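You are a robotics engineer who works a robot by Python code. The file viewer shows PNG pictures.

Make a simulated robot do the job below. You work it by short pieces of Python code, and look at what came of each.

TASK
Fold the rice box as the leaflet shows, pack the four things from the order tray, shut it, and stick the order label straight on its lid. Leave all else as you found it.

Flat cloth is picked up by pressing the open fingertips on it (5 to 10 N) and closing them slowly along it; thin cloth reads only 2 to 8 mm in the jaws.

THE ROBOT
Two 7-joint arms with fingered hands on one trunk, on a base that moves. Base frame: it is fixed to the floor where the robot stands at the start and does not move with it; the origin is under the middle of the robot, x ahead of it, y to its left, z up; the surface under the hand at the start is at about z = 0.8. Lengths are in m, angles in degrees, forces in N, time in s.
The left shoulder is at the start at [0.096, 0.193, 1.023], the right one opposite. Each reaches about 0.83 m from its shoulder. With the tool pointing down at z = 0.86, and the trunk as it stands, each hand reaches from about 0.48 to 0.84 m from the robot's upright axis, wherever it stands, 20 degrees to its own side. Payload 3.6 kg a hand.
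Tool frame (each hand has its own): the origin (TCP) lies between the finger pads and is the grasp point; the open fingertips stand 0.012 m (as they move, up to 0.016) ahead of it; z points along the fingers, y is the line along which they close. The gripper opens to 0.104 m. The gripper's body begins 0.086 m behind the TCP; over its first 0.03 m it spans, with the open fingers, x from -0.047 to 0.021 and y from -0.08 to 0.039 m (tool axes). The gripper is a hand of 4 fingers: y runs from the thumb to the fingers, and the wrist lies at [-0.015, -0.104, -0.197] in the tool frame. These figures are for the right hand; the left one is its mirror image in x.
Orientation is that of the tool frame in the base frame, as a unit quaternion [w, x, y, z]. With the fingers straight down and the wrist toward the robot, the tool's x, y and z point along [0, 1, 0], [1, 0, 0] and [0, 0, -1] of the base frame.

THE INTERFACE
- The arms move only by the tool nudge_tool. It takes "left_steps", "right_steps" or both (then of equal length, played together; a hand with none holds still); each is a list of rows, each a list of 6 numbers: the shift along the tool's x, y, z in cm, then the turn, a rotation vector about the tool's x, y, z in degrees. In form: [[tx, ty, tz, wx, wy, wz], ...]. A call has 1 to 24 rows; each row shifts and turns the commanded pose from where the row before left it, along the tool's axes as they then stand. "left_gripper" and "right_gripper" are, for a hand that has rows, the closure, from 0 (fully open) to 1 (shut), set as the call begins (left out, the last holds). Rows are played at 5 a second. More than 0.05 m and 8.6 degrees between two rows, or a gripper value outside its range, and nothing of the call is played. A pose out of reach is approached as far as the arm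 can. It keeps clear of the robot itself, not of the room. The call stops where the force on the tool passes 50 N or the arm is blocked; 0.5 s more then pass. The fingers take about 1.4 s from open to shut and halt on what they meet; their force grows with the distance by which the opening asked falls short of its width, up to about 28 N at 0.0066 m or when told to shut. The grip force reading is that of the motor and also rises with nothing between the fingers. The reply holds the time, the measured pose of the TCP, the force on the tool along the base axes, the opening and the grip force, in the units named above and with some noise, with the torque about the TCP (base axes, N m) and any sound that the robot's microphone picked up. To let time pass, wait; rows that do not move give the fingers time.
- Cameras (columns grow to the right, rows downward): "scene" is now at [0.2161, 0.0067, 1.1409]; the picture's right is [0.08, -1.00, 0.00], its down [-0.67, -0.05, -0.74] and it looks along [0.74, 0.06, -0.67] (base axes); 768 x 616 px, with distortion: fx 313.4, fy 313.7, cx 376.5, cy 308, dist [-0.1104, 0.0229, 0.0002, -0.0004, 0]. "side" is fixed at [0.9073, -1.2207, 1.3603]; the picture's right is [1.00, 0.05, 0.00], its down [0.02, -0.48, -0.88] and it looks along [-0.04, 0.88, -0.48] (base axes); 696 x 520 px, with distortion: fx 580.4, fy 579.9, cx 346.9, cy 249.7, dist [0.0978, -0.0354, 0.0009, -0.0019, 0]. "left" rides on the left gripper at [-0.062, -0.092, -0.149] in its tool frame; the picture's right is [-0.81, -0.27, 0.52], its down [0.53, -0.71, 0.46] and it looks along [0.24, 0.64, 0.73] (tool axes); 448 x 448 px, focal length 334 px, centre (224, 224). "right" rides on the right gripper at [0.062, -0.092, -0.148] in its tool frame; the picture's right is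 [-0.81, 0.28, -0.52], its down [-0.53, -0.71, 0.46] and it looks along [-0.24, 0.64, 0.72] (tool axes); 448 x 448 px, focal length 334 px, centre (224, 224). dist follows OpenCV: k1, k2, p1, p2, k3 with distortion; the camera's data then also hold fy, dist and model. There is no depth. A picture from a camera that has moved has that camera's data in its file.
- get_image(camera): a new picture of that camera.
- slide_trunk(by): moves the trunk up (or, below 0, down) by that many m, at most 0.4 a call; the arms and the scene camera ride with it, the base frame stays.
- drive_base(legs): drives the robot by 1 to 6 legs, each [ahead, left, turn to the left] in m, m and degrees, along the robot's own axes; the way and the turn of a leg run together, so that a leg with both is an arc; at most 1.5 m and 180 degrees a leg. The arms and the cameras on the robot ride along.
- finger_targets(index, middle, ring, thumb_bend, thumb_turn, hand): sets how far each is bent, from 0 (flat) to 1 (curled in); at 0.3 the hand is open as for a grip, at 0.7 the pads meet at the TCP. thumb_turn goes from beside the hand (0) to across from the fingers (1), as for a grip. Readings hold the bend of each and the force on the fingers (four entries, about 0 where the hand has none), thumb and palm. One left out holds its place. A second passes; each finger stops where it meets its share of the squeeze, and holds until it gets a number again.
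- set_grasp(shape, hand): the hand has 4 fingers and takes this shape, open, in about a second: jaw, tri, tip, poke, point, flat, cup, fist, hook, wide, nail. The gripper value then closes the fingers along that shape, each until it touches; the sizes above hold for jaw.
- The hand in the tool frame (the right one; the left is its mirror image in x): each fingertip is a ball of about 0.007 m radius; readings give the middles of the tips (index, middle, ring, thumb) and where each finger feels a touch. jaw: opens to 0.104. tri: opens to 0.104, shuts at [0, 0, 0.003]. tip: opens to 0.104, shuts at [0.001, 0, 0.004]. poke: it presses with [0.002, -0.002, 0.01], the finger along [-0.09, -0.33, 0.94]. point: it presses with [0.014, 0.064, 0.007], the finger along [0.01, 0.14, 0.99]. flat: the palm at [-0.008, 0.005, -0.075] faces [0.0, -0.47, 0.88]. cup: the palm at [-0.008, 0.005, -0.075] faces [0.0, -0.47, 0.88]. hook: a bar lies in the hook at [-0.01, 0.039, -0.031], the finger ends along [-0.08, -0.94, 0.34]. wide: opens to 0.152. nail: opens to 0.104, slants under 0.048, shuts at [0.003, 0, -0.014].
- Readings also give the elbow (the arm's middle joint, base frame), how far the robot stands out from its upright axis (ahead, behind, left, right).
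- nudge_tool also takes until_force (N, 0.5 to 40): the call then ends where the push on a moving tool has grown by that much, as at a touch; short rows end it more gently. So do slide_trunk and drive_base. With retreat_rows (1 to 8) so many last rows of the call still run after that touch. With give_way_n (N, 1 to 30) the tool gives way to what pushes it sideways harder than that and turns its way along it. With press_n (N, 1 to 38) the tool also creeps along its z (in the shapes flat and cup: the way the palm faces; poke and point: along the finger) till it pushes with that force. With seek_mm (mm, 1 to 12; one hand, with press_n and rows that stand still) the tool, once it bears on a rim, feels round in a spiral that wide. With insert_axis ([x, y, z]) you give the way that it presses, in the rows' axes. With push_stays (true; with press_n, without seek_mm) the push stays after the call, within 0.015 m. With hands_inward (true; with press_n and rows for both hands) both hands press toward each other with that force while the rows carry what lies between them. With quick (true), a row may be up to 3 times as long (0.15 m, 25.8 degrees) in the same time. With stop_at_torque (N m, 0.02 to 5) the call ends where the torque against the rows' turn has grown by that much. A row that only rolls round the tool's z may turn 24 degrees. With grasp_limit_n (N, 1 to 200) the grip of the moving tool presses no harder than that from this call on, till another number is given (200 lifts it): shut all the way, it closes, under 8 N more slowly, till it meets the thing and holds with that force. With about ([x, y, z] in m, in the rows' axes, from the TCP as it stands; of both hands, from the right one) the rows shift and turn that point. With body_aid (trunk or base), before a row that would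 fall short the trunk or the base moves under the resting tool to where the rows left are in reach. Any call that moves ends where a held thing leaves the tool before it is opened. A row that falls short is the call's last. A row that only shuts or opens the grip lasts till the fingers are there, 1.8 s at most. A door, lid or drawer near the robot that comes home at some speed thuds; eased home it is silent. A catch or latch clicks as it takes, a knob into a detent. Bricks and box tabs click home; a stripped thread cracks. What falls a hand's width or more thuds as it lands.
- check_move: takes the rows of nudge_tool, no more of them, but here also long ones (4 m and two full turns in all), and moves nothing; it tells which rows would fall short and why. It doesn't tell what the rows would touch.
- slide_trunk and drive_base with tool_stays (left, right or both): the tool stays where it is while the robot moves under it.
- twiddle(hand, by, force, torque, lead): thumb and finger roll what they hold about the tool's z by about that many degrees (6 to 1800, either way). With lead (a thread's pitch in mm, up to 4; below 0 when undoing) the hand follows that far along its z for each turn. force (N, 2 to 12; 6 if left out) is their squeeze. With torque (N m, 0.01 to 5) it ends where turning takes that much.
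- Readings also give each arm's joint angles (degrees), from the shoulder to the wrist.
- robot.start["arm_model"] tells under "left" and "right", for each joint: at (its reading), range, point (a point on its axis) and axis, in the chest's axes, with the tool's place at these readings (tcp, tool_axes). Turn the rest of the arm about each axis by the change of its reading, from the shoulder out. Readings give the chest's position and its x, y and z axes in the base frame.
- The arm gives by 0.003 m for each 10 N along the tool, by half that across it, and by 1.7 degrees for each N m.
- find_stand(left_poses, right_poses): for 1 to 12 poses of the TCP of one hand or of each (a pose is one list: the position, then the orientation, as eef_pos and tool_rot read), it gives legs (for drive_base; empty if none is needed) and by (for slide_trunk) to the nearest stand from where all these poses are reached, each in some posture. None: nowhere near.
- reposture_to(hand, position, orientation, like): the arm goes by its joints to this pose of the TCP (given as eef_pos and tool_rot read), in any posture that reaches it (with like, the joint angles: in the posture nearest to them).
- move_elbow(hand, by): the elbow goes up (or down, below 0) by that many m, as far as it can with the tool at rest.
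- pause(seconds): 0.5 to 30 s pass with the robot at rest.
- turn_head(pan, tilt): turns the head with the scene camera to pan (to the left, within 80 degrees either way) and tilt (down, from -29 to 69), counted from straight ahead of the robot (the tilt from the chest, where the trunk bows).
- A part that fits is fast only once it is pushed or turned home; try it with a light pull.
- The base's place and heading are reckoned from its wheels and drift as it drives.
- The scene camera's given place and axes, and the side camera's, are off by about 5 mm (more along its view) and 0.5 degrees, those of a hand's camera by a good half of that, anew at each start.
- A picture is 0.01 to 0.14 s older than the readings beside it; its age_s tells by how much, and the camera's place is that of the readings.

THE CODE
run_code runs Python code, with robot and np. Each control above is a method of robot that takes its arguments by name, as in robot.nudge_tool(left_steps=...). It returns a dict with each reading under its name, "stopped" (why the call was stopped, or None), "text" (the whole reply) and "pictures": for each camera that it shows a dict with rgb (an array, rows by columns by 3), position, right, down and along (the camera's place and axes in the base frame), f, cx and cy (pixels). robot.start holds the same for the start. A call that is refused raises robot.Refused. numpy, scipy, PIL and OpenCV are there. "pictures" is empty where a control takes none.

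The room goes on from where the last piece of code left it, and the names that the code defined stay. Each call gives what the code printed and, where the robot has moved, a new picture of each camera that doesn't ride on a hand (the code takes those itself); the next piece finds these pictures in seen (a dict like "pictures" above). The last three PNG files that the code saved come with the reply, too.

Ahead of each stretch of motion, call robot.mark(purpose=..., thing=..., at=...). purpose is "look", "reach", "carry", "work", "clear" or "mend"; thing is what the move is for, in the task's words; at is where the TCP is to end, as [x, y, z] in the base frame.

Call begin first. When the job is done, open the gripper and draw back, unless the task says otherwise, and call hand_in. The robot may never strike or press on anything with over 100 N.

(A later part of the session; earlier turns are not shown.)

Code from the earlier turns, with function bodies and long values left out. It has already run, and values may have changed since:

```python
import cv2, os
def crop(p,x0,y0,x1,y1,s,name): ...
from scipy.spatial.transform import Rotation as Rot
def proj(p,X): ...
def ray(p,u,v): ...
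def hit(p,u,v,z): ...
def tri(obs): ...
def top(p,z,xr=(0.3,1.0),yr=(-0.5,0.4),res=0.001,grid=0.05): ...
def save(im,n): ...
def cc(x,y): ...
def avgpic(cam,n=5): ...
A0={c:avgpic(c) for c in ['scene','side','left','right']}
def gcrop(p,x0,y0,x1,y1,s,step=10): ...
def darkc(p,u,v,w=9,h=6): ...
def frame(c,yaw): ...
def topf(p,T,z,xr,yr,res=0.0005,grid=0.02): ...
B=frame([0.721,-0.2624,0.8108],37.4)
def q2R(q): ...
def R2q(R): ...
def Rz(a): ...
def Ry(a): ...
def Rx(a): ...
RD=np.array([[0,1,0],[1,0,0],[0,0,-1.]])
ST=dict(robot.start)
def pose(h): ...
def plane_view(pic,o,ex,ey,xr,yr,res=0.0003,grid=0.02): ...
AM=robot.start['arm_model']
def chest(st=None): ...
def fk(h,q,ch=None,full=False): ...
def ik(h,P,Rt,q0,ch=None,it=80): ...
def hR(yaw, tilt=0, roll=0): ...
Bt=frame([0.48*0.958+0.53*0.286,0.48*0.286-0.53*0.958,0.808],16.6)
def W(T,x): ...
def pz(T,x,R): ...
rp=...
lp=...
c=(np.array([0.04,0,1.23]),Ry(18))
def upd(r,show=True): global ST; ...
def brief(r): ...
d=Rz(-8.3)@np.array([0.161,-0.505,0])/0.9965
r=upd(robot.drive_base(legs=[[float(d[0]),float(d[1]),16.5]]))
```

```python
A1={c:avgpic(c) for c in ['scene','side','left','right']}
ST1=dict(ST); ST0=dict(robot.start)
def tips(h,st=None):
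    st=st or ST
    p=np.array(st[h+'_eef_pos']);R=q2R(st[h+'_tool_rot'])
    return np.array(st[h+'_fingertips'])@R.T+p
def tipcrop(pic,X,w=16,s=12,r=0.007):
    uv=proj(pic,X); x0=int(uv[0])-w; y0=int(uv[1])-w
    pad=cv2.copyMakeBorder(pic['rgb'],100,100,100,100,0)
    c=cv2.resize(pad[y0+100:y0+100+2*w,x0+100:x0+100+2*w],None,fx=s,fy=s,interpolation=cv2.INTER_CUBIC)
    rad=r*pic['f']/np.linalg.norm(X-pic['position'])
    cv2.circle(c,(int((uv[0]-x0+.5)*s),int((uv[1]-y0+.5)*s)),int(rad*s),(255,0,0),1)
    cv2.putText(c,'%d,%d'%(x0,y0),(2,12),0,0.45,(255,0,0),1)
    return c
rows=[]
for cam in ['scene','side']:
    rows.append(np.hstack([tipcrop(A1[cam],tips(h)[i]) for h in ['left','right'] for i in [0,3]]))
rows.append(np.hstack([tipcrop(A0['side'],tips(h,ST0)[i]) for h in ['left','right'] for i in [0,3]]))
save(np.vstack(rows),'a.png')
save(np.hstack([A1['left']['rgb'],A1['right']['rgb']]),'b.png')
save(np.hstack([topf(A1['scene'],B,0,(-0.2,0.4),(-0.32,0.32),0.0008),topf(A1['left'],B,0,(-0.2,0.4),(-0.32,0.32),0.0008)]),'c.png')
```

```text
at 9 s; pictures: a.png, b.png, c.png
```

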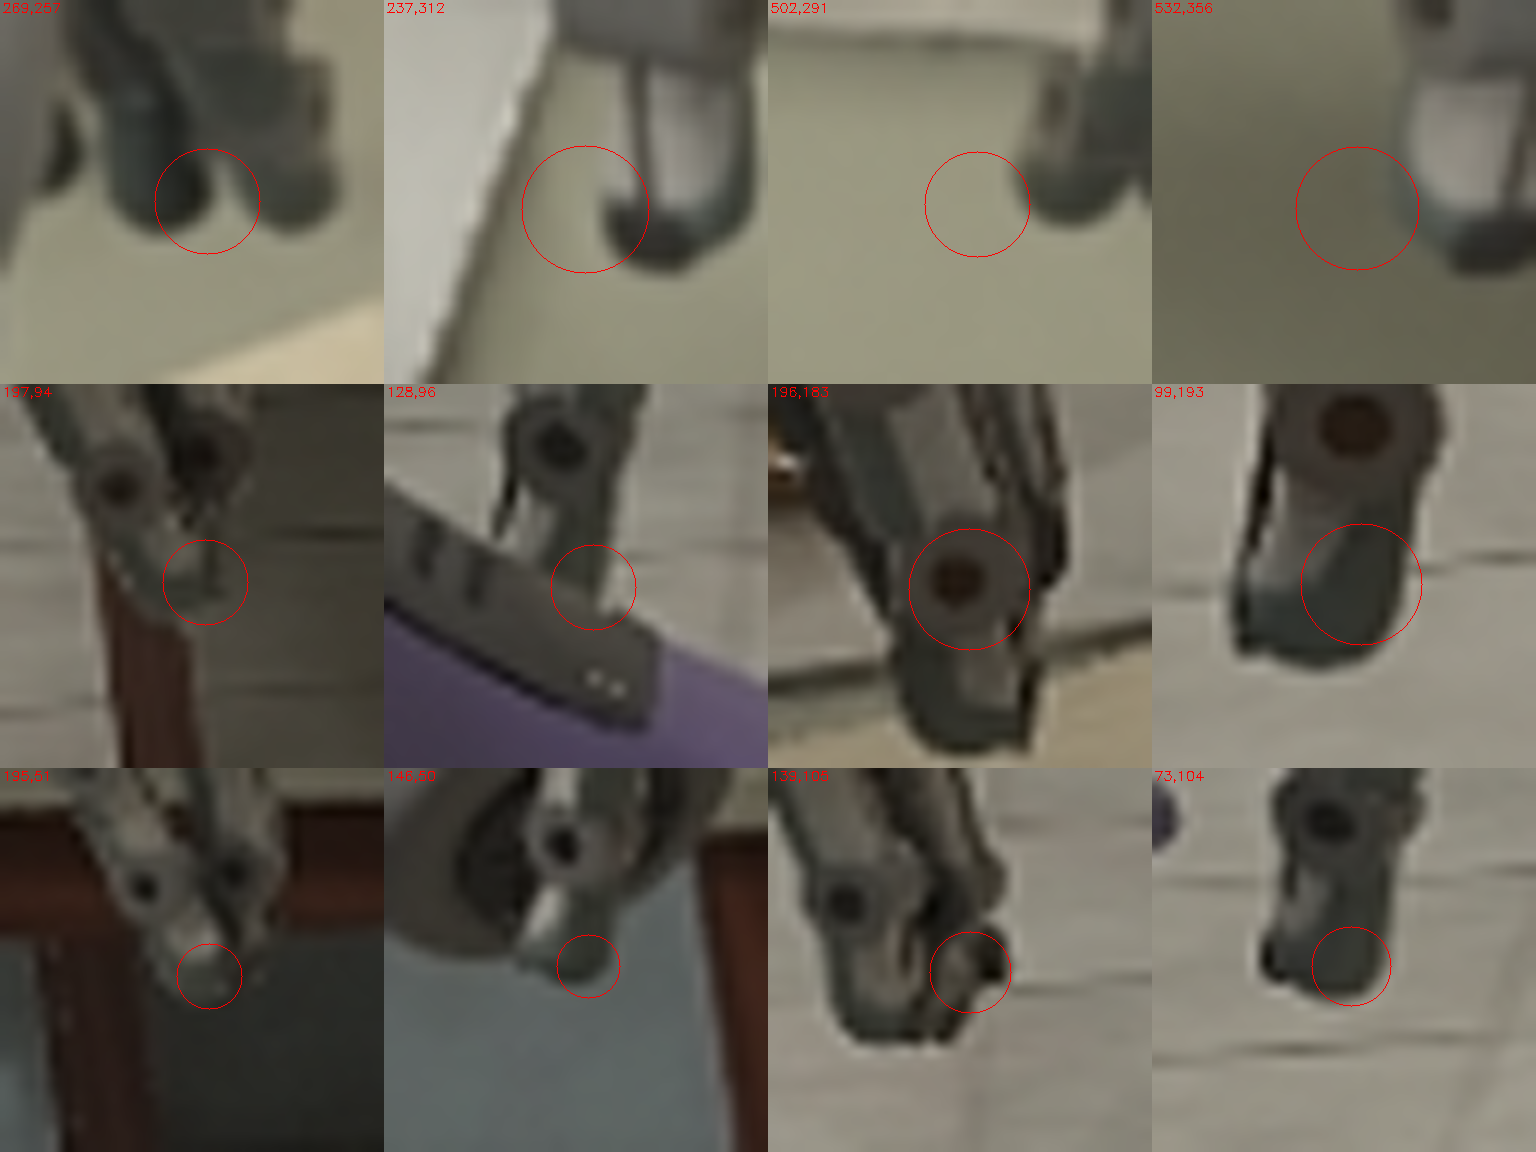

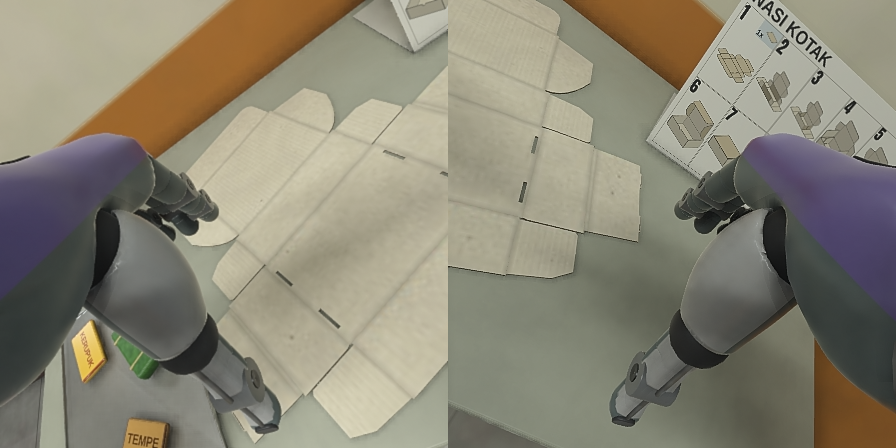

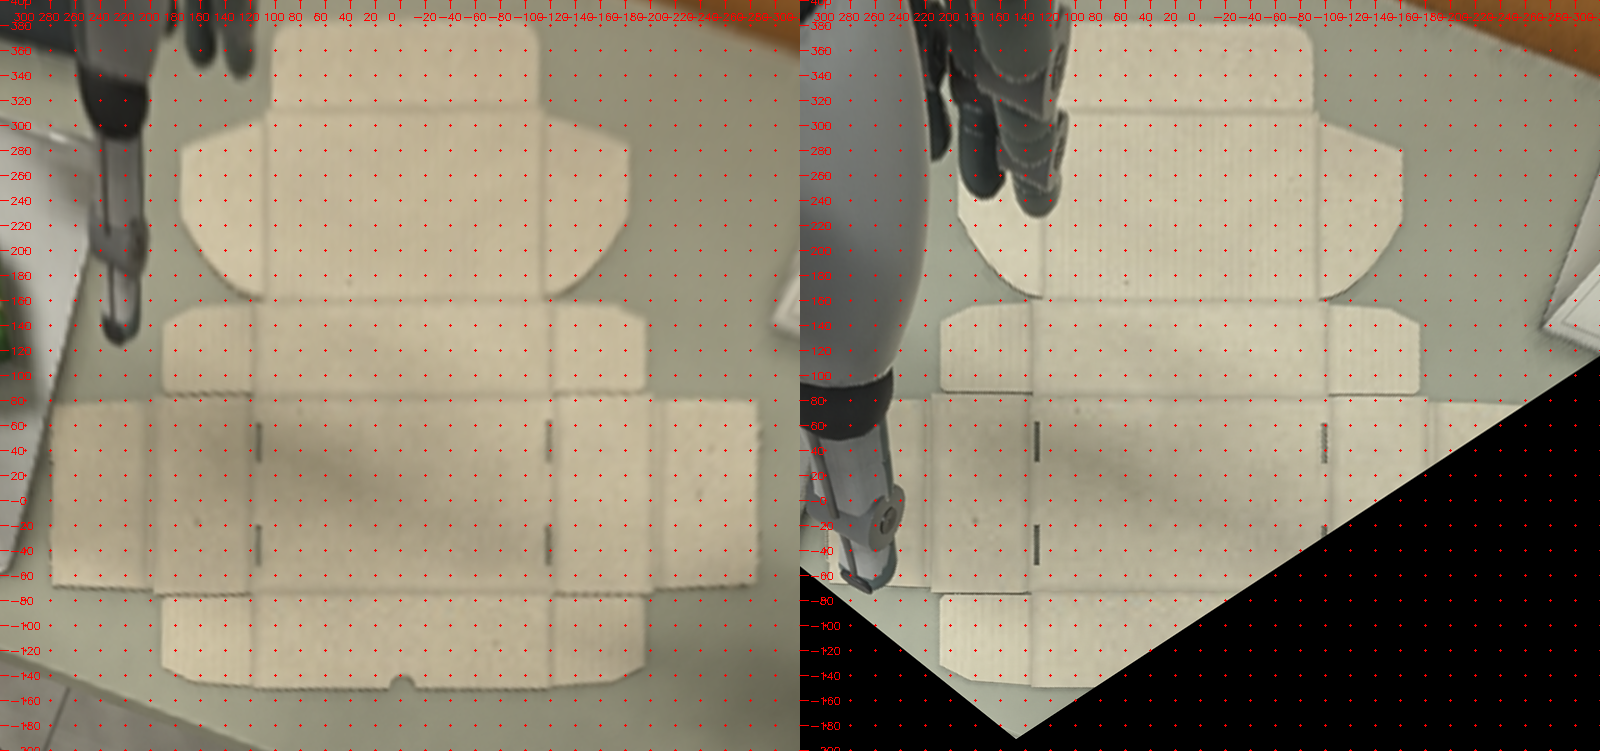

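```python
from scipy.optimize import least_squares
feat=[(41,116.5),(-41,116.5),(41,-116.5),(-41,-116.5),(80,121),(-80,121),(80,-121),(-80,-121),(156,114),(156,-112),(305,112),(305,-110),(-150,0),(-145,185),(-145,-185),(145,185),(145,-185),(278,181),(280,-181),(372,100),(372,-100),(-72,284),(-72,-284),(74,-284),(80,198),(80,-198),(-80,198),(-80,-198)]
feat=np.array(feat)/1000
def patch(p,T,z,c,half,res=0.0005):
    g=np.arange(-half,half+res/2,res)
    X=np.stack(list(np.meshgrid(c[0]+g,c[1]+g,indexing='ij'))+[np.full((len(g),len(g)),z)],-1)@T[:3,:3].T+T[:3,3]
    uv=proj(p,X).astype(np.float32)
    im=cv2.remap(p['rgb'],uv[...,0],uv[...,1],cv2.INTER_CUBIC).astype(np.float32).mean(2)
    return cv2.GaussianBlur(im,(0,0),2)
def match(ref,p,T,z,c,off=(0,0),sr=0.012):
    im=patch(p,T,z,np.array(c)+off,0.022+sr)
    m=cv2.matchTemplate(im,ref,cv2.TM_CCOEFF_NORMED); i,j=np.unravel_index(m.argmax(),m.shape)
    if i in(0,m.shape[0]-1) or j in (0,m.shape[1]-1): return None,0
    di=0.5*(m[i-1,j]-m[i+1,j])/(m[i-1,j]-2*m[i,j]+m[i+1,j]); dj=0.5*(m[i,j-1]-m[i,j+1])/(m[i,j-1]-2*m[i,j]+m[i,j+1])
    x=np.array(c)+off+(np.array([i+di,j+dj])*0.0005-sr)
    return proj(p,W(T,[x[0],x[1],z])),m.max()
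refoff=np.array([0.005,-0.003])
refs=[patch(A1['scene'],B,0,c+refoff,0.022) for c in feat]
OBS=[]
for e,A in enumerate([A0,A1]):
    for cam in A:
        off={'scene':(0.002,0),'side':(0,0),'left':(0.004,0.014),'right':(0.004,0.010)}[cam]; n=0
        for k,c in enumerate(feat):
            uv,s=match(refs[k],A[cam],B,0,c,off)
            if s>0.85: OBS.append((e,cam,k,uv)); n+=1
        print(e,cam,n)
TO=[(1,'scene','left',0,292.5,271.9),(1,'scene','left',3,261.8,328.4),(1,'scene','right',0,526.7,304.9),(1,'scene','right',3,557.6,372.2),
(1,'side','right',3,113.75,210.5),(1,'side','right',2,211.3,208),(0,'side','left',3,161.8,65.1),(0,'side','right',3,88,119.3),
(0,'scene','left',0,240.9,133.1),(0,'scene','left',1,224.9,135.1),(0,'scene','left',2,209.1,131.5),(0,'scene','left',3,163.9,174.5),
(0,'scene','right',0,607.1,177.1),(0,'scene','right',1,623.5,179.1),(0,'scene','right',2,642.5,176.5),(0,'scene','right',3,701.5,242.5),
(0,'left','left',0,208.1,211.1),(0,'left','left',1,188.1,225.1),(0,'right','right',0,235.75,209.5),(0,'right','right',1,255.75,223.25)]
CAMS=['scene','side','left','right']
def corr(p,v,drift=None):
    q=dict(p); R=np.array([p['right'],p['down'],p['along']]).T
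    U,_,Vt=np.linalg.svd(R); R=U@Vt
    pos=p['position']+R@v[:3]; R=R@Rot.from_rotvec(v[3:6]).as_matrix()
    if drift is not None:
        c=np.array([0.7,-0.3,0]); D=Rz(np.degrees(drift[2])); pos=D@(pos-c)+c+[drift[0],drift[1],0]; R=D@R
    q['position']=pos; q['right'],q['down'],q['along']=R.T; return q
def mv(X,drift):
    c=np.array([0.7,-0.3,0]); return Rz(np.degrees(drift[2]))@(X-c)+c+[drift[0],drift[1],0]
def resid(x):
    cv={c:x[6*i:6*i+6] for i,c in enumerate(CAMS)}; dr=x[24:27]; z=x[27]; F=x[28:].reshape(-1,2)
    # world = the robot's present frame; epoch 0 and the side camera are shifted by the drift
    pc={(e,c):corr(A[c],cv[c],dr if (e==0 or c=='side') else None) for e,A in enumerate([A0,A1]) for c in CAMS}
    r=[]
    for e,c,k,uv in OBS: r+=list((proj(pc[e,c],[F[k,0],F[k,1],z])-uv)/0.4)
    for e,c,h,i,u,v in TO:
        X=tips(h,[ST0,ST1][e])[i]
        if e==0: X=mv(X,dr)
        r+=list((proj(pc[e,c],X)-[u,v])/(1.0 if c in('scene','side') else 1.5))
    for c in CAMS:
        s=1 if c in('scene','side') else 0.6
        r+=list(cv[c]/(s*np.array([.005,.005,.008,.009,.009,.009])))
    r+=list(dr/[.01,.01,.02])
    return np.array(r)
x0=np.r_[np.zeros(27),0.808,np.array([W(B,[*c,0])[:2] for c in feat]).ravel()]
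s=least_squares(resid,x0,loss='soft_l1',x_scale=0.001)
x=s.x; CAL={c:x[6*i:6*i+6] for i,c in enumerate(CAMS)}; DRIFT=x[24:27]
print({c:(v*1000).round(1) for c,v in CAL.items()},DRIFT*1000,x[27]); rr=resid(x); print(np.sqrt(np.mean(rr[:2*len(OBS)]**2))*0.4, rr[2*len(OBS):2*len(OBS)+2*len(TO)].round(1))
F=x[28:].reshape(-1,2)
M=cv2.estimateAffinePartial2D(feat.astype(np.float32),F.astype(np.float32),ransacReprojThreshold=0.01)[0]; print(M,np.degrees(np.arctan2(M[1,0],M[0,0])),np.hypot(M[1,0],M[0,0]))
ZT=x[27]
B1=frame([M[0,2],M[1,2],ZT],np.degrees(np.arctan2(M[1,0],M[0,0])))
def cal(p,cam): return corr(p,CAL[cam],DRIFT if cam=='side' else None)
C1={c:cal(A1[c],c) for c in CAMS}
save(topf(C1['scene'],B1,0,(-0.2,0.4),(-0.32,0.32)),'a.png')
save(np.hstack([topf(C1['left'],B1,0,(-0.2,0.4),(-0.02,0.32)),topf(C1['right'],B1,0,(-0.2,0.4),(-0.32,0.02))]),'b.png')
```

```text
0 scene 24
0 side 19
0 left 4
0 right 13
1 scene 28
1 side 21
1 left 16
1 right 12
{'scene': array([-7.4,  1.9, -1.6, -2.7, -8.2,  4.6]), 'side': array([ 2.5, -1.7, -0.3, -2.8,  0. ,  0.3]), 'left': array([ 2.4, -0.5,  1.9,  4.2, -1.3, -3.4]), 'right': array([ 1.6,  0.4, -1.3, -0.3, -0.8, -1.2])} [-0.282  4.948 -7.405] 0.8039277687925231
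0.15248097710380526 [ 1.  -0.2  0.7 -1.4 -0.4 -0.1 -0.5 -2.7  0.1  0.5  1.9  0.9 -0.6 -0.1 -0.5  0.1 -0.4 -0.4  0.3 -0.4 -1.4 -0.6 -1.5  0.3  0.2  0.7 -0.2  0.7 -0.5  0.2  1.2
  0.   0.7  0.   0.9 -0.1  0.1 -0.1 -0.5 -0.6]
[[ 0.802 -0.611  0.722]
 [ 0.611  0.802 -0.248]] 37.30436331985663 1.0088824869792292
at 9 s; pictures: a.png, b.png
```

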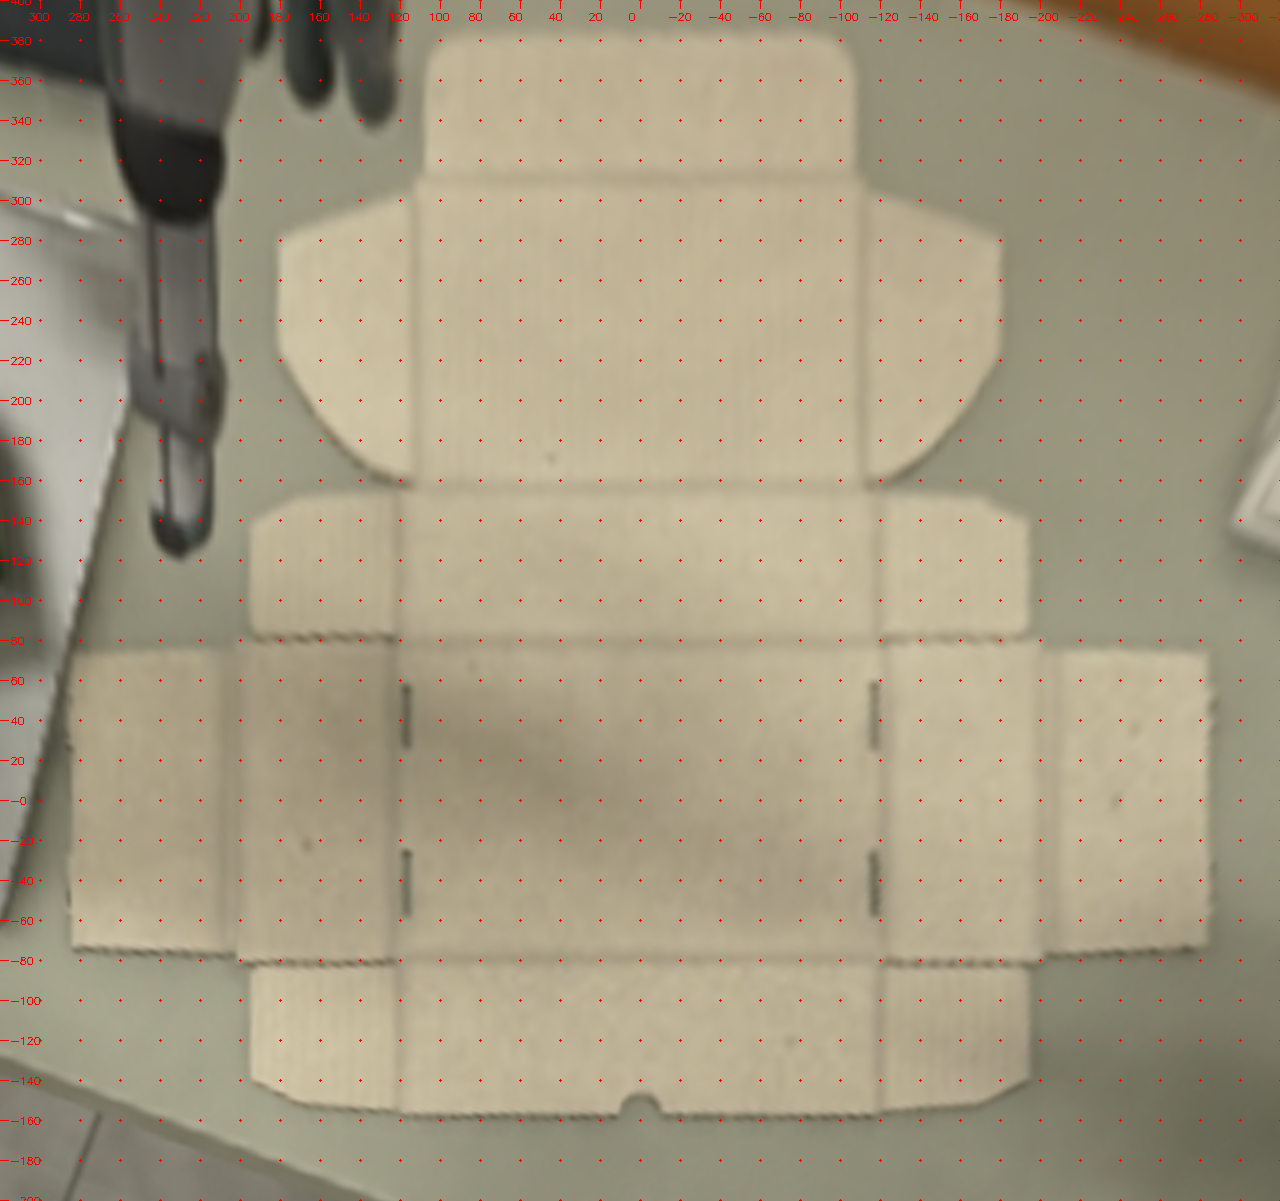

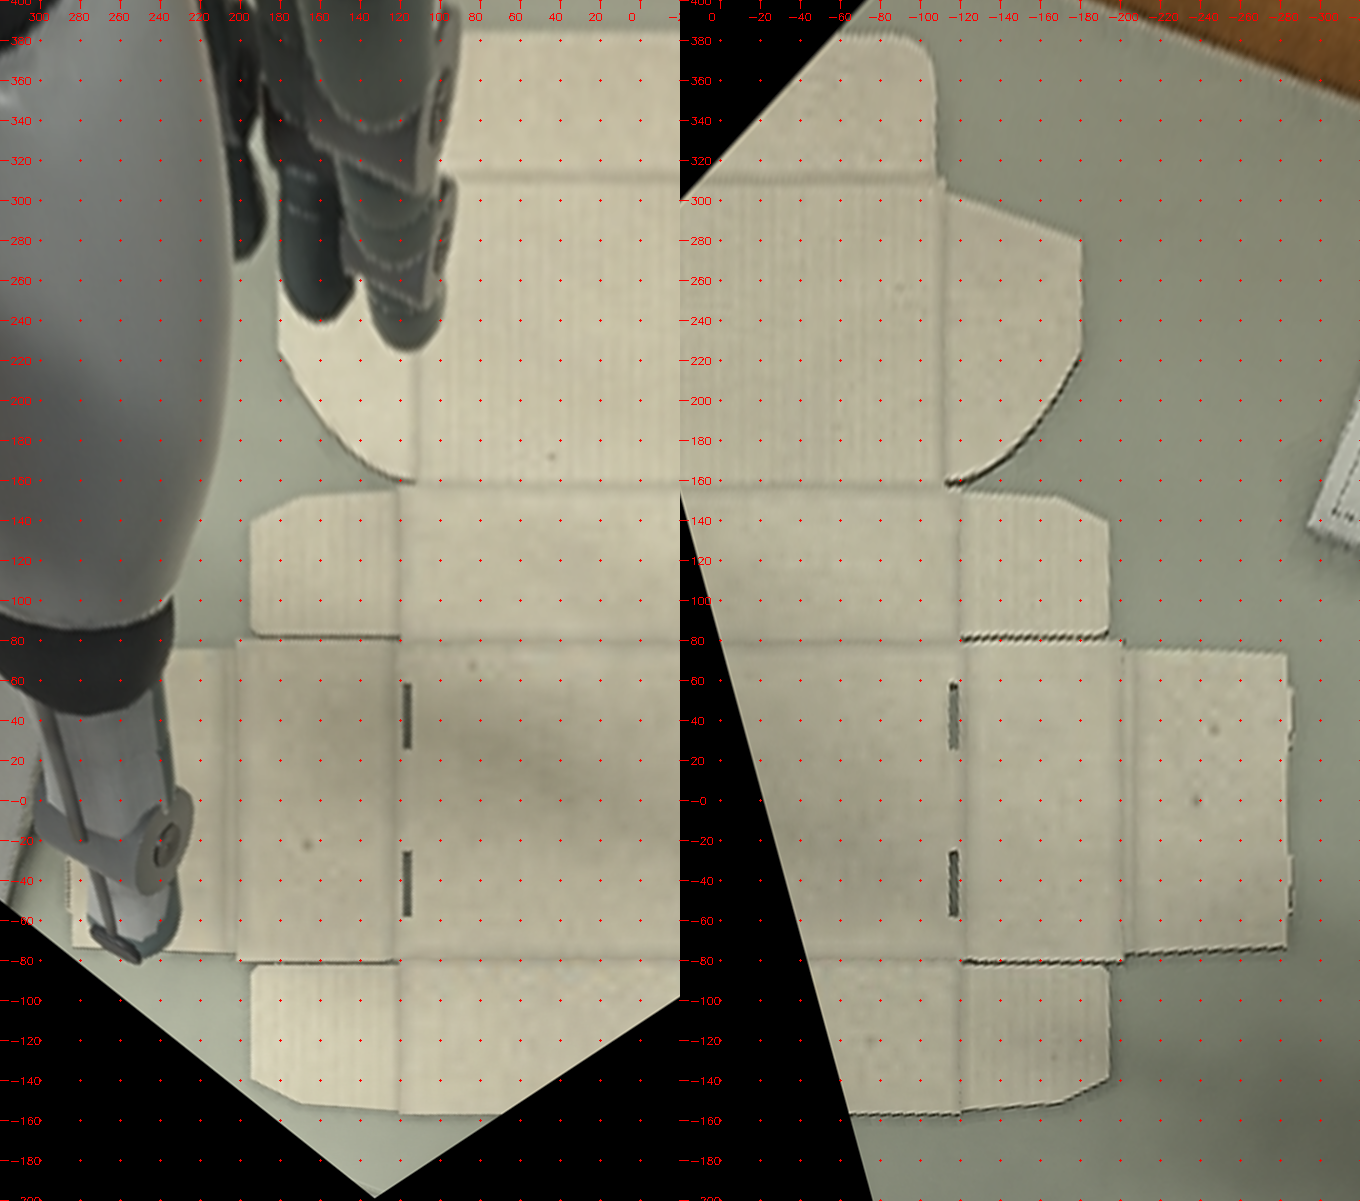

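```python
from scipy.interpolate import CubicSpline, PchipInterpolator
from scipy.spatial.transform import Slerp, RotationSpline
RB=frame([0.161,-0.4957,0],16.6)   # robot's stand
def inv(T): return np.linalg.inv(T)
def L(T,X): return (np.asarray(X,float)-T[:3,3])@T[:3,:3]
def Wn(T,X): return np.asarray(X,float)@T[:3,:3].T+T[:3,3]
# ---- box model (mm, flat coordinates), hinge tree
def mir(P): return [(x,-y) for x,y in P]
PAN={'base':(None,None,None,[(-79,-123),(79,-123),(79,123),(-79,123)]),
'F':('base',(-79,0),(0,1),[(-79,-120),(-157,-120),(-157,-10),(-147,0),(-157,10),(-157,120),(-79,120)]),
'K':('base',(79,0),(0,-1),[(79,-120),(157,-120),(157,120),(79,120)]),
'lid':('K',(157,0),(0,-1),[(157,-111),(311,-111),(311,111),(157,111)]),
'tuck':('lid',(311,0),(0,-1),[(311,-108),(368,-107),(379,-102),(384,-92),(384,92),(379,102),(368,107),(311,108)])}
for n,s in [('L',1),('R',-1)]:
    f=(lambda P:P) if s>0 else mir
    PAN['eF'+n]=('F',(0,120*s),(s,0),f([(-82,120),(-82,192),(-85,195),(-140,195),(-152,168),(-155,120)]))
    PAN['eK'+n]=('K',(0,120*s),(s,0),f([(82,120),(82,192),(85,195),(140,195),(152,168),(155,120)]))
    PAN['S'+n]=('base',(0,123*s),(s,0),f([(-80,123),(-80,201),(80,201),(80,123)]))
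    PAN['T'+n]=('S'+n,(0,201*s),(s,0),f([(-77,201),(-77,208),(77,208),(77,201)]))
    PAN['I'+n]=('T'+n,(0,208*s),(s,0),f([(-77,208),(-74,284),(-57,284),(-55,287),(-29,287),(-27,284),(27,284),(29,287),(55,287),(57,284),(74,284),(77,208)]))
    PAN['w'+n]=('lid',(0,111*s),(s,0),f([(159,111),(162,126),(172,142),(195,163),(225,181),(281,181),(305,111)]))
def panT(n,ang):
    par,p,a,_=PAN[n]
    if par is None: return np.eye(4)
    R=Rot.from_rotvec(np.radians(ang.get(n,0))*np.array([a[0],a[1],0.])).as_matrix()
    p=np.array([p[0],p[1],0])/1000; T=np.eye(4);T[:3,:3]=R;T[:3,3]=p-R@p
    return panT(par,ang)@T
def ppt(n,ang,x,y,z=0): return W(panT(n,ang),np.array([x,y,z])/1000)
def polys(T,ang): return {n:Wn(T@panT(n,ang),np.c_[np.array(PAN[n][3])/1000,np.zeros(len(PAN[n][3]))]) for n in PAN}
def overlay(p,T,ang,s=3,box=None,extra=None,draw=True):
    P=polys(T,ang); h,w=p['rgb'].shape[:2]
    if box is None:
        uv=np.vstack([proj(p,v) for v in P.values()]); uv=uv[uv[:,0]>-5000]
        box=(int(max(0,uv[:,0].min()-20)),int(max(0,uv[:,1].min()-20)),int(min(w,uv[:,0].max()+20)),int(min(h,uv[:,1].max()+20)))
    x0,y0,x1,y1=box; im=gcrop(p,x0,y0,x1,y1,s)
    if draw:
      for n,v in P.items():
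        for a,b in zip(v,np.roll(v,-1,0)):
            k=max(2,int(np.linalg.norm(b-a)/0.006)); uv=proj(p,np.linspace(a,b,k))
            for q in uv:
                if q[0]>-5000: cv2.circle(im,(int((q[0]-x0+.5)*s),int((q[1]-y0+.5)*s)),1,(0,0,255),-1)
    if extra is not None:
        for q in proj(p,np.array(extra)): cv2.circle(im,(int((q[0]-x0+.5)*s),int((q[1]-y0+.5)*s)),3,(0,255,0),1)
    return im
def pic(cam,n=3): return cal(avgpic(cam,n),cam)
def hs(*ims):
    H=max(i.shape[0] for i in ims); return np.hstack([cv2.copyMakeBorder(i,0,H-i.shape[0],0,4,0) for i in ims])
# ---- paths
def spline(way,n=None,v=0.03,w=6.0,ease=True):
    P=np.array([p for p,R in way]); Rs=Rot.from_matrix([R for p,R in way])
    d=np.maximum(np.linalg.norm(np.diff(P,axis=0),axis=1)/v,np.degrees((Rs[:-1].inv()*Rs[1:]).magnitude())/w)+1e-3
    t=np.r_[0,np.cumsum(d)]
    if n is None: n=int(np.ceil(t[-1]*(1.15 if ease else 1)))
    u=np.arange(1,n+1)/n
    if ease: u=u-0.5*np.sin(2*np.pi*u)/(2*np.pi)*(0.5)
    u=np.clip(u,0,1)*t[-1]
    fp=PchipInterpolator(t,P); fr=Slerp(t,Rs)
    return [(fp(a),fr(a).as_matrix()) for a in u]
def torows(p,R,path):
    rows=[]
    for P,Q in path:
        rows.append([float(a) for a in np.r_[R.T@(P-p)*100,np.degrees(Rot.from_matrix(R.T@Q).as_rotvec())]]); p,R=P,Q
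    return rows
def sim(h,path,q=None,show=True):
    q=np.array(ST[h+'_joint angles'] if q is None else q); worst=0; big=0
    for P,R in path:
        q2,e,a=ik(h,P,R,q,it=25); big=max(big,abs(q2-q).max()); q=q2; worst=max(worst,e*1000+a)
    if show: print(h,'worst',round(worst,1),'max step',round(big),'end',q.round())
    return q
def bp(T,x,R): return (W(T,x),T[:3,:3]@R)
for uv in [(200,443),(400,461),(600,469)]: print(L(RB,hit(C1['scene'],*uv,ZT-0.002)))
print('box in robot frame',L(RB,B1[:3,3]))
save(overlay(C1['scene'],B1,{},3,(50,240,560,490)),'a.png')
save(topf(C1['scene'],RB,ZT-0.002,(0.3,1.05),(-0.6,0.8),0.001,0.05),'b.png')
P,R=bp(RB,[0.42,-0.17,0.98],hR(20,25))
q,e,a=ik('right',P,R,[40,35,-40,130,35,-50,20]); print(q,e,a)
q0=np.array(ST['right_joint angles'])
for u in np.linspace(0,1,9): print(L(RB,fk('right',q0+(q-q0)*u)[0]))
```

```text
[0.366 0.359 0.802]
[ 0.37  -0.006  0.802]
[ 0.369 -0.354  0.802]
box in robot frame [0.608 0.077 0.804]
[ 18.77   57.221 -12.868 144.     22.524 -53.669  37.941] 0.005179803769833499 0.612899050808319
[ 0.448 -0.182  1.051]
[ 0.388 -0.077  1.048]
[ 0.341 -0.006  1.103]
[0.337 0.015 1.18 ]
[ 0.377 -0.008  1.234]
[ 0.436 -0.057  1.231]
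[ 0.479 -0.109  1.17 ]
[ 0.477 -0.149  1.074]
[ 0.424 -0.171  0.978]
at 9 s; pictures: a.png, b.png
```

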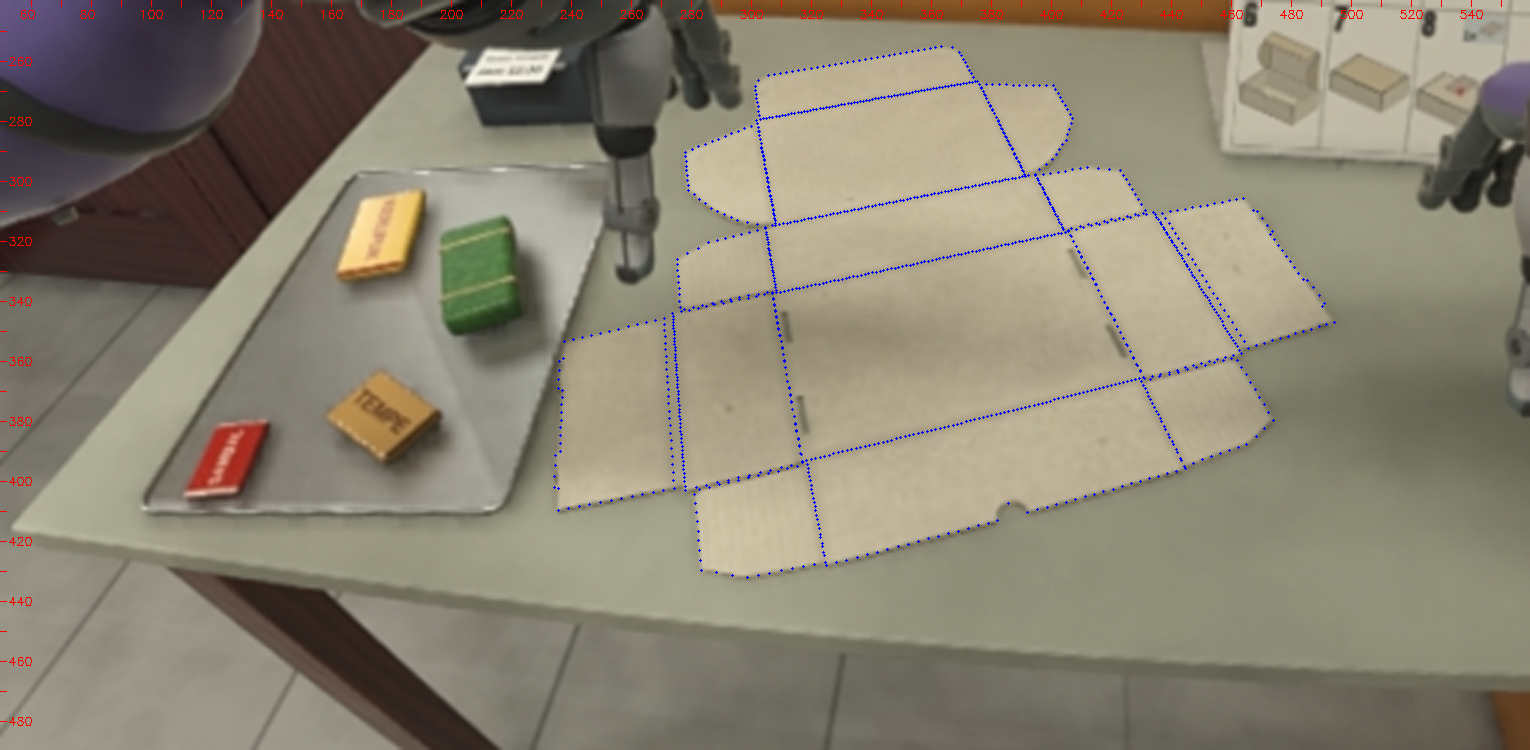

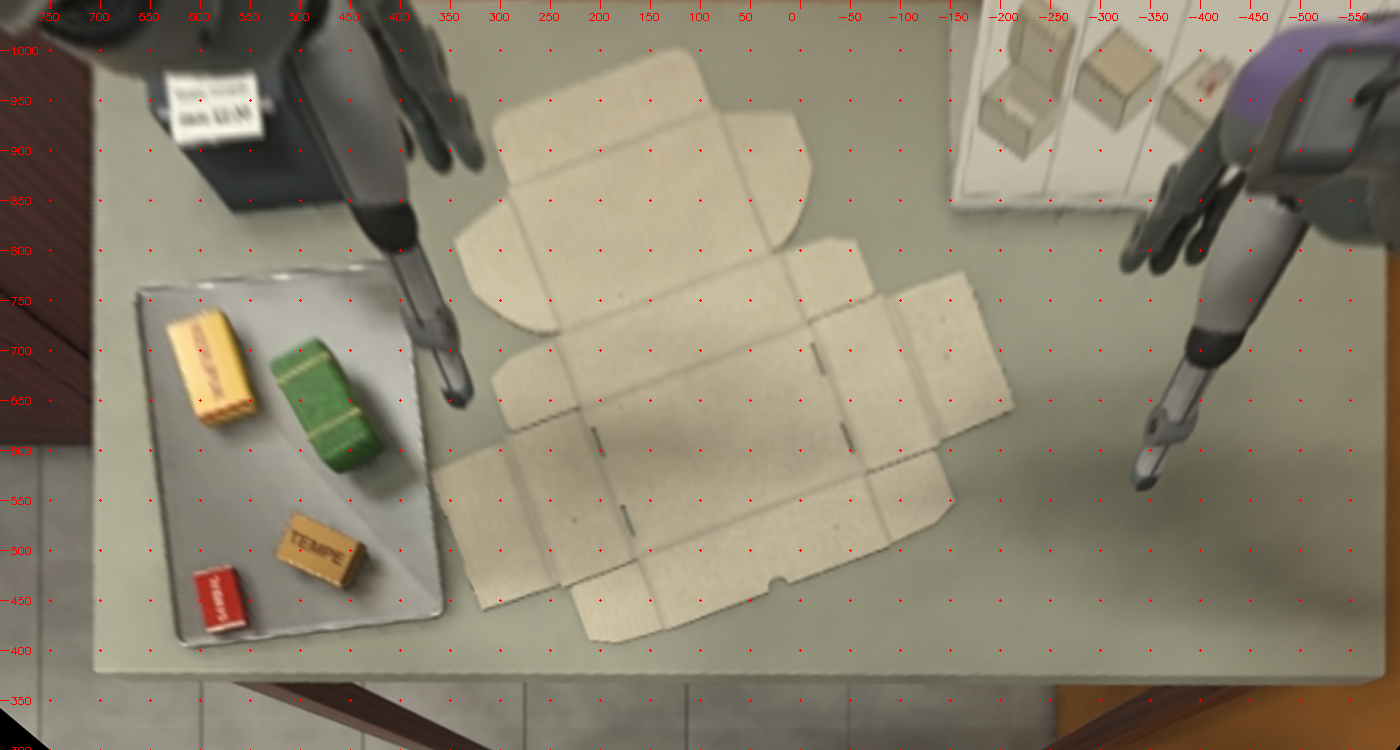

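```python
def go(left=None,right=None,lg=None,rg=None,show=True,**kw):
    paths={'left':left,'right':right}; n=max(len(p) for p in paths.values() if p is not None)
    rows={}
    for h,p in paths.items():
        if p is not None:
            p=list(p)+[p[-1]]*(n-len(p)); st=kw.pop(h+'_from',None) or pose(h); rows[h]=torows(*st,p)
    for i in range(0,n,24):
        a=dict(kw)
        for h in rows: a[h+'_steps']=rows[h][i:i+24]
        if i==0:
            if lg is not None: a['left_gripper']=lg
            if rg is not None: a['right_gripper']=rg
        r=upd(robot.nudge_tool(**a),False)
        if r['stopped']: break
    if show: brief(r)
    return r
def chk(left=None,right=None):
    a={}
    for h,p in {'left':left,'right':right}.items():
        if p is not None: a[h+'_steps']=torows(*pose(h),p)[:24]
    print(robot.check_move(**a)['text'])
P,R=bp(RB,[0.43,-0.2,0.94],hR(15,25))
q,e,a=ik('right',P,R,[20,45,-20,135,25,-50,30]); print(q,e,a)
robot.mark(purpose='reach',thing='front wall of the rice box',at=P.tolist())
try:
    r=upd(robot.reposture_to(hand='right',position=P.tolist(),orientation=R2q(R),like=q.tolist()))
except robot.Refused as ex: print('refused',ex)
hold=bp(B1,[0.005,0.07,0.022],hR(-90))
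path=spline([pose('left'),bp(B1,[0.0,0.075,0.09],hR(-80)),hold],v=0.035,w=6.5)
print(len(path)); sim('left',path); chk(left=path)
```

```text
[  9.688  51.106  -7.863 139.593  16.337 -49.848  35.013] 1.5700924586837752e-16 2.0895630167350062e-14
t=13.3 stopped: None | 
  left [ 0.56  -0.19   1.078] F [-0.7, -0.4, 0.3] open 0.1038 ff [0.0, 0.1, 0.1, 0.0, 0.0, 0.0] q [102, 58, -66, 128, 60, -90, 65]
  right [ 0.63  -0.565  0.941] F [0.3, -0.7, -0.9] open 0.104 ff [0.0, 0.0, 0.0, 0.0, 0.1, 0.0] q [9, 51, -7, 140, 16, -49, 35]
13
left worst 0.0 max step 13 end [ 81.  33. -67.  59.  96. -56. -58.]
every row is in reach
left fingertips at the last pose, as now bent (base frame): [[0.715, -0.24, 0.821], [0.729, -0.23, 0.82], [0.743, -0.221, 0.824], [0.649, -0.143, 0.822]]
at 13 s; pictures: scene, side
```

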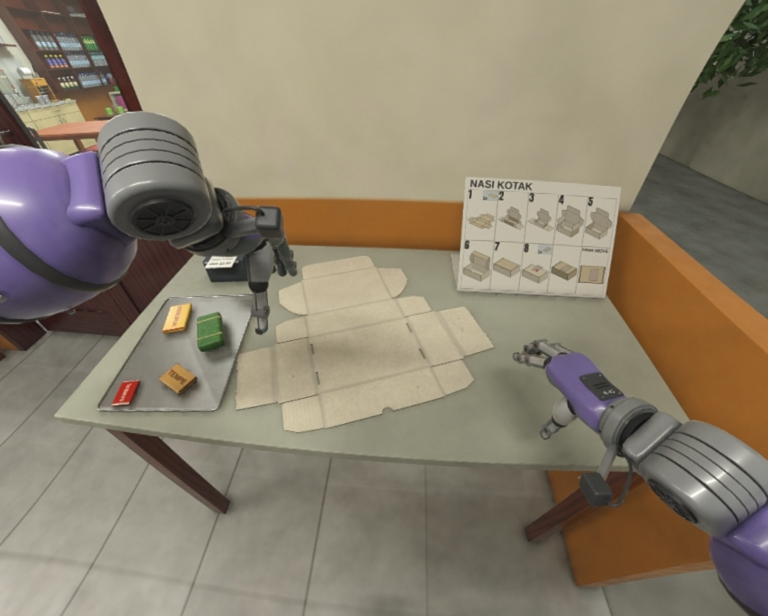

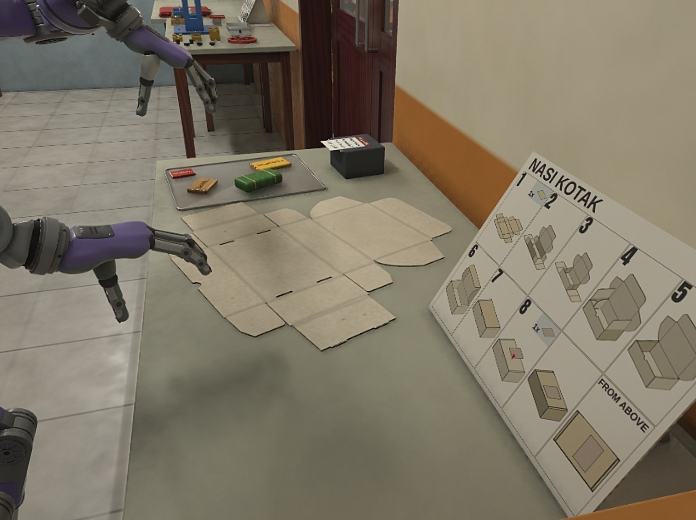

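```python
def line(h,dW,n,R=None):
    p,R0=pose(h); R=R0 if R is None else R
    return [(p+np.array(dW)*(i+1)/n,R) for i in range(n)]
hold=bp(B1,[0.005,0.05,0.02],hR(-90))
path=spline([pose('left'),bp(B1,[0.0,0.06,0.09],hR(-80)),hold],v=0.035,w=6.5)
robot.mark(purpose='reach',thing='base of the rice box blank',at=W(B1,[0.005,0.05,0.01]).tolist())
r=go(left=path)
r=go(left=line('left',[0,0,-0.016],4),until_force=8)
print(r['text']); print(tips('left'))
```

```text
t=16.5 stopped: None | left joints allow a turn about the tool's z of: [20.0, -160.0]
  left [ 0.695 -0.205  0.822] F [-0.3, -0.6, -0.1] open 0.1038 ff [0.0, 0.0, 0.1, 0.1, 0.1, 0.0] q [82, 29, -68, 56, 95, -56, -57]
  right [ 0.631 -0.565  0.941] F [-0.6, -0.1, -0.1] open 0.104 ff [0.0, 0.1, 0.1, 0.1, 0.0, 0.0] q [9, 51, -8, 140, 16, -49, 35]
t=18.1 stopped: stopped in row 4 (left hand): the force on the tool changed by as much as was asked; the commanded pose now lies on the row's line, as far along as the tool got | left joints allow a turn about the tool's z of: [20.0, -160.0] stopped in row 4 (left hand): the force on the tool changed by as much as was asked; the commanded pose now lies on the row's line, as far along as the tool got
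  left [ 0.698 -0.206  0.814] F [0.7, 1.0, 1.8] open 0.1034 ff [0.0, 2.5, 0.0, 0.0, 0.0, 0.1] q [81, 28, -67, 54, 96, -56, -60]
  right [ 0.63  -0.565  0.941] F [-0.3, -0.3, -0.3] open 0.104 ff [0.0, 0.0, 0.1, 0.1, 0.0, 0.0] q [9, 51, -8, 140, 16, -49, 35]
time: 18.1
left_eef_pos: [0.6976, -0.2056, 0.8138]
left_tool_rot: [0.006, 0.948, 0.32, 0.001]
left_ft_force: [0.7, 1.0, 1.8]
left_torque: [-0.14, -0.11, 0.03]
left_opening: 0.1034
left_finger_force: 0.1
left_shape: jaw
left_bend: [0.3, 0.3, 0.3, 0.3, 0.97]
left_finger forces: [0.0, 2.5, 0.0, 0.0, 0.0, 0.1]
left_fingertips: [[-0.0065, 0.0578, 0.0024], [0.0107, 0.0589, 0.0039], [0.0287, 0.0596, -0.0003], [0.0, -0.0594, 0.0023]]
left_touch: [-, [0.0098, 0.0622, 0.0105], -, -]
left_joint angles: [80.7, 28.0, -66.7, 54.1, 95.7, -55.6, -59.5]
left_elbow: [0.3626, -0.1075, 1.0796]
right_eef_pos: [0.6304, -0.5654, 0.941]
right_tool_rot: [0.107, 0.476, 0.852, 0.191]
right_ft_force: [-0.3, -0.3, -0.3]
right_torque: [0.01, 0.01, 0.01]
right_opening: 0.104
right_finger_force: 0.0
right_shape: jaw
right_bend: [0.3, 0.3, 0.3, 0.3, 0.97]
right_finger forces: [0.0, 0.0, 0.1, 0.1, 0.0, 0.0]
right_fingertips: [[0.0057, 0.0584, 0.0034], [-0.0109, 0.0593, 0.0043], [-0.0288, 0.0602, -0.0001], [-0.0006, -0.059, 0.0021]]
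right_joint angles: [9.2, 51.2, -7.5, 139.6, 16.4, -49.3, 34.9]
right_elbow: [0.3178, -0.9002, 1.0192]
left joints allow a turn about the tool's z of: [20.0, -160.0]
trunk travel left (down, up): [-0.452, 0.085]
robot x, y, heading: [0.1609, -0.4956, 16.6]
stands out: [0.657, 0.26, 0.389, 0.511]
chest position: [0.1969, -0.4868, 1.2302]
chest axes: [[0.8824, 0.2616, -0.391], [-0.2842, 0.9588, 0.0001], [0.3749, 0.1111, 0.9204]]
head pan, tilt: [4.5, 42.0]
stopped in row 4 (left hand): the force on the tool changed by as much as was asked; the commanded pose now lies on the row's line, as far along as the tool got
[[ 0.727 -0.256  0.812]
 [ 0.742 -0.246  0.811]
 [ 0.757 -0.236  0.815]
 [ 0.662 -0.158  0.811]]
at 18 s; pictures: scene, side
```

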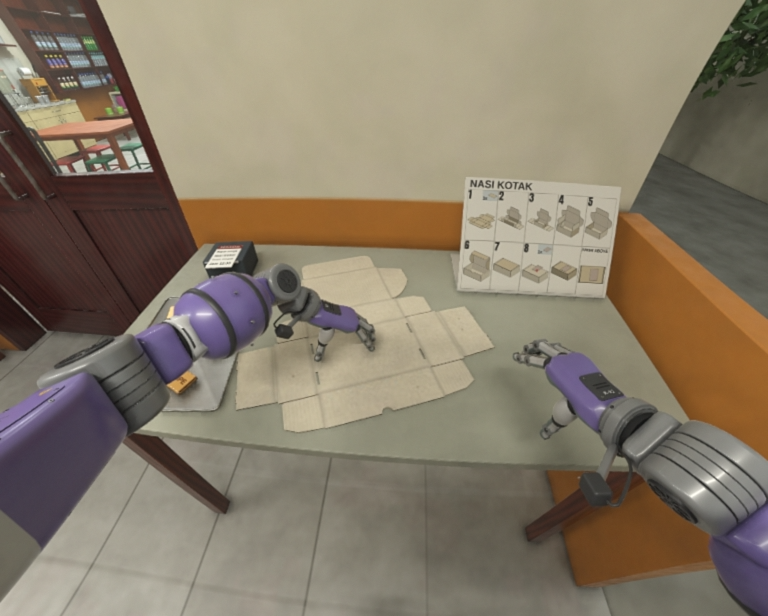

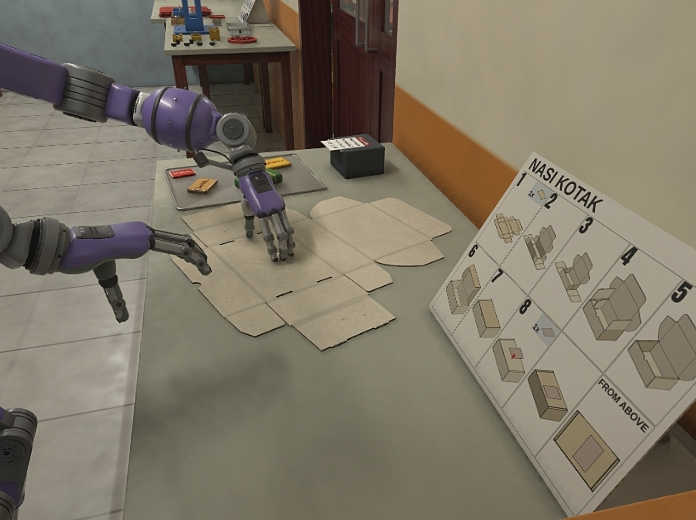

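```python
Bt=RB@frame([0.473,0.0,ZT],0)
p,R=pose('left'); pl=L(B1,p); Rl=hR(-90,1.2)
p0=(p,B1[:3,:3]@hR(-90))
pre=[(p,B1[:3,:3]@Rl)]*3
path=pre+spline([pre[0],bp(Bt,pl,Rl)],n=14)
sim('left',path)
robot.mark(purpose='carry',thing='rice box blank',at=path[-1][0].tolist())
r=go(left=path,left_from=p0,press_n=9,push_stays=True)
print(tips('left'),ST.get('left_touch'))
S=pic('scene'); save(overlay(S,Bt,{},3),'a.png')
```

```text
left worst 0.0 max step 3 end [ 71.  32. -64.  83.  86. -61. -56.]
t=22.0 stopped: None | left joints allow a turn about the tool's z of: [130.0, -150.0]
  left [ 0.607 -0.311  0.813] F [1.9, 2.7, 9.9] open 0.0944 ff [0.1, 4.4, 0.1, 0.1, 4.7, 0.1] q [74, 34, -70, 83, 90, -57, -56]
  right [ 0.63  -0.565  0.941] F [0.5, -0.6, 0.0] open 0.104 ff [0.0, 0.0, 0.0, 0.0, 0.0, 0.0] q [9, 51, -8, 140, 16, -49, 35]
[[ 0.618 -0.368  0.812]
 [ 0.635 -0.365  0.811]
 [ 0.652 -0.36   0.815]
 [ 0.59  -0.256  0.81 ]] [None, [0.0073, 0.0628, 0.0117], None, [-0.0041, -0.0639, 0.0077]]
at 23 s; pictures: scene, side, a.png
```

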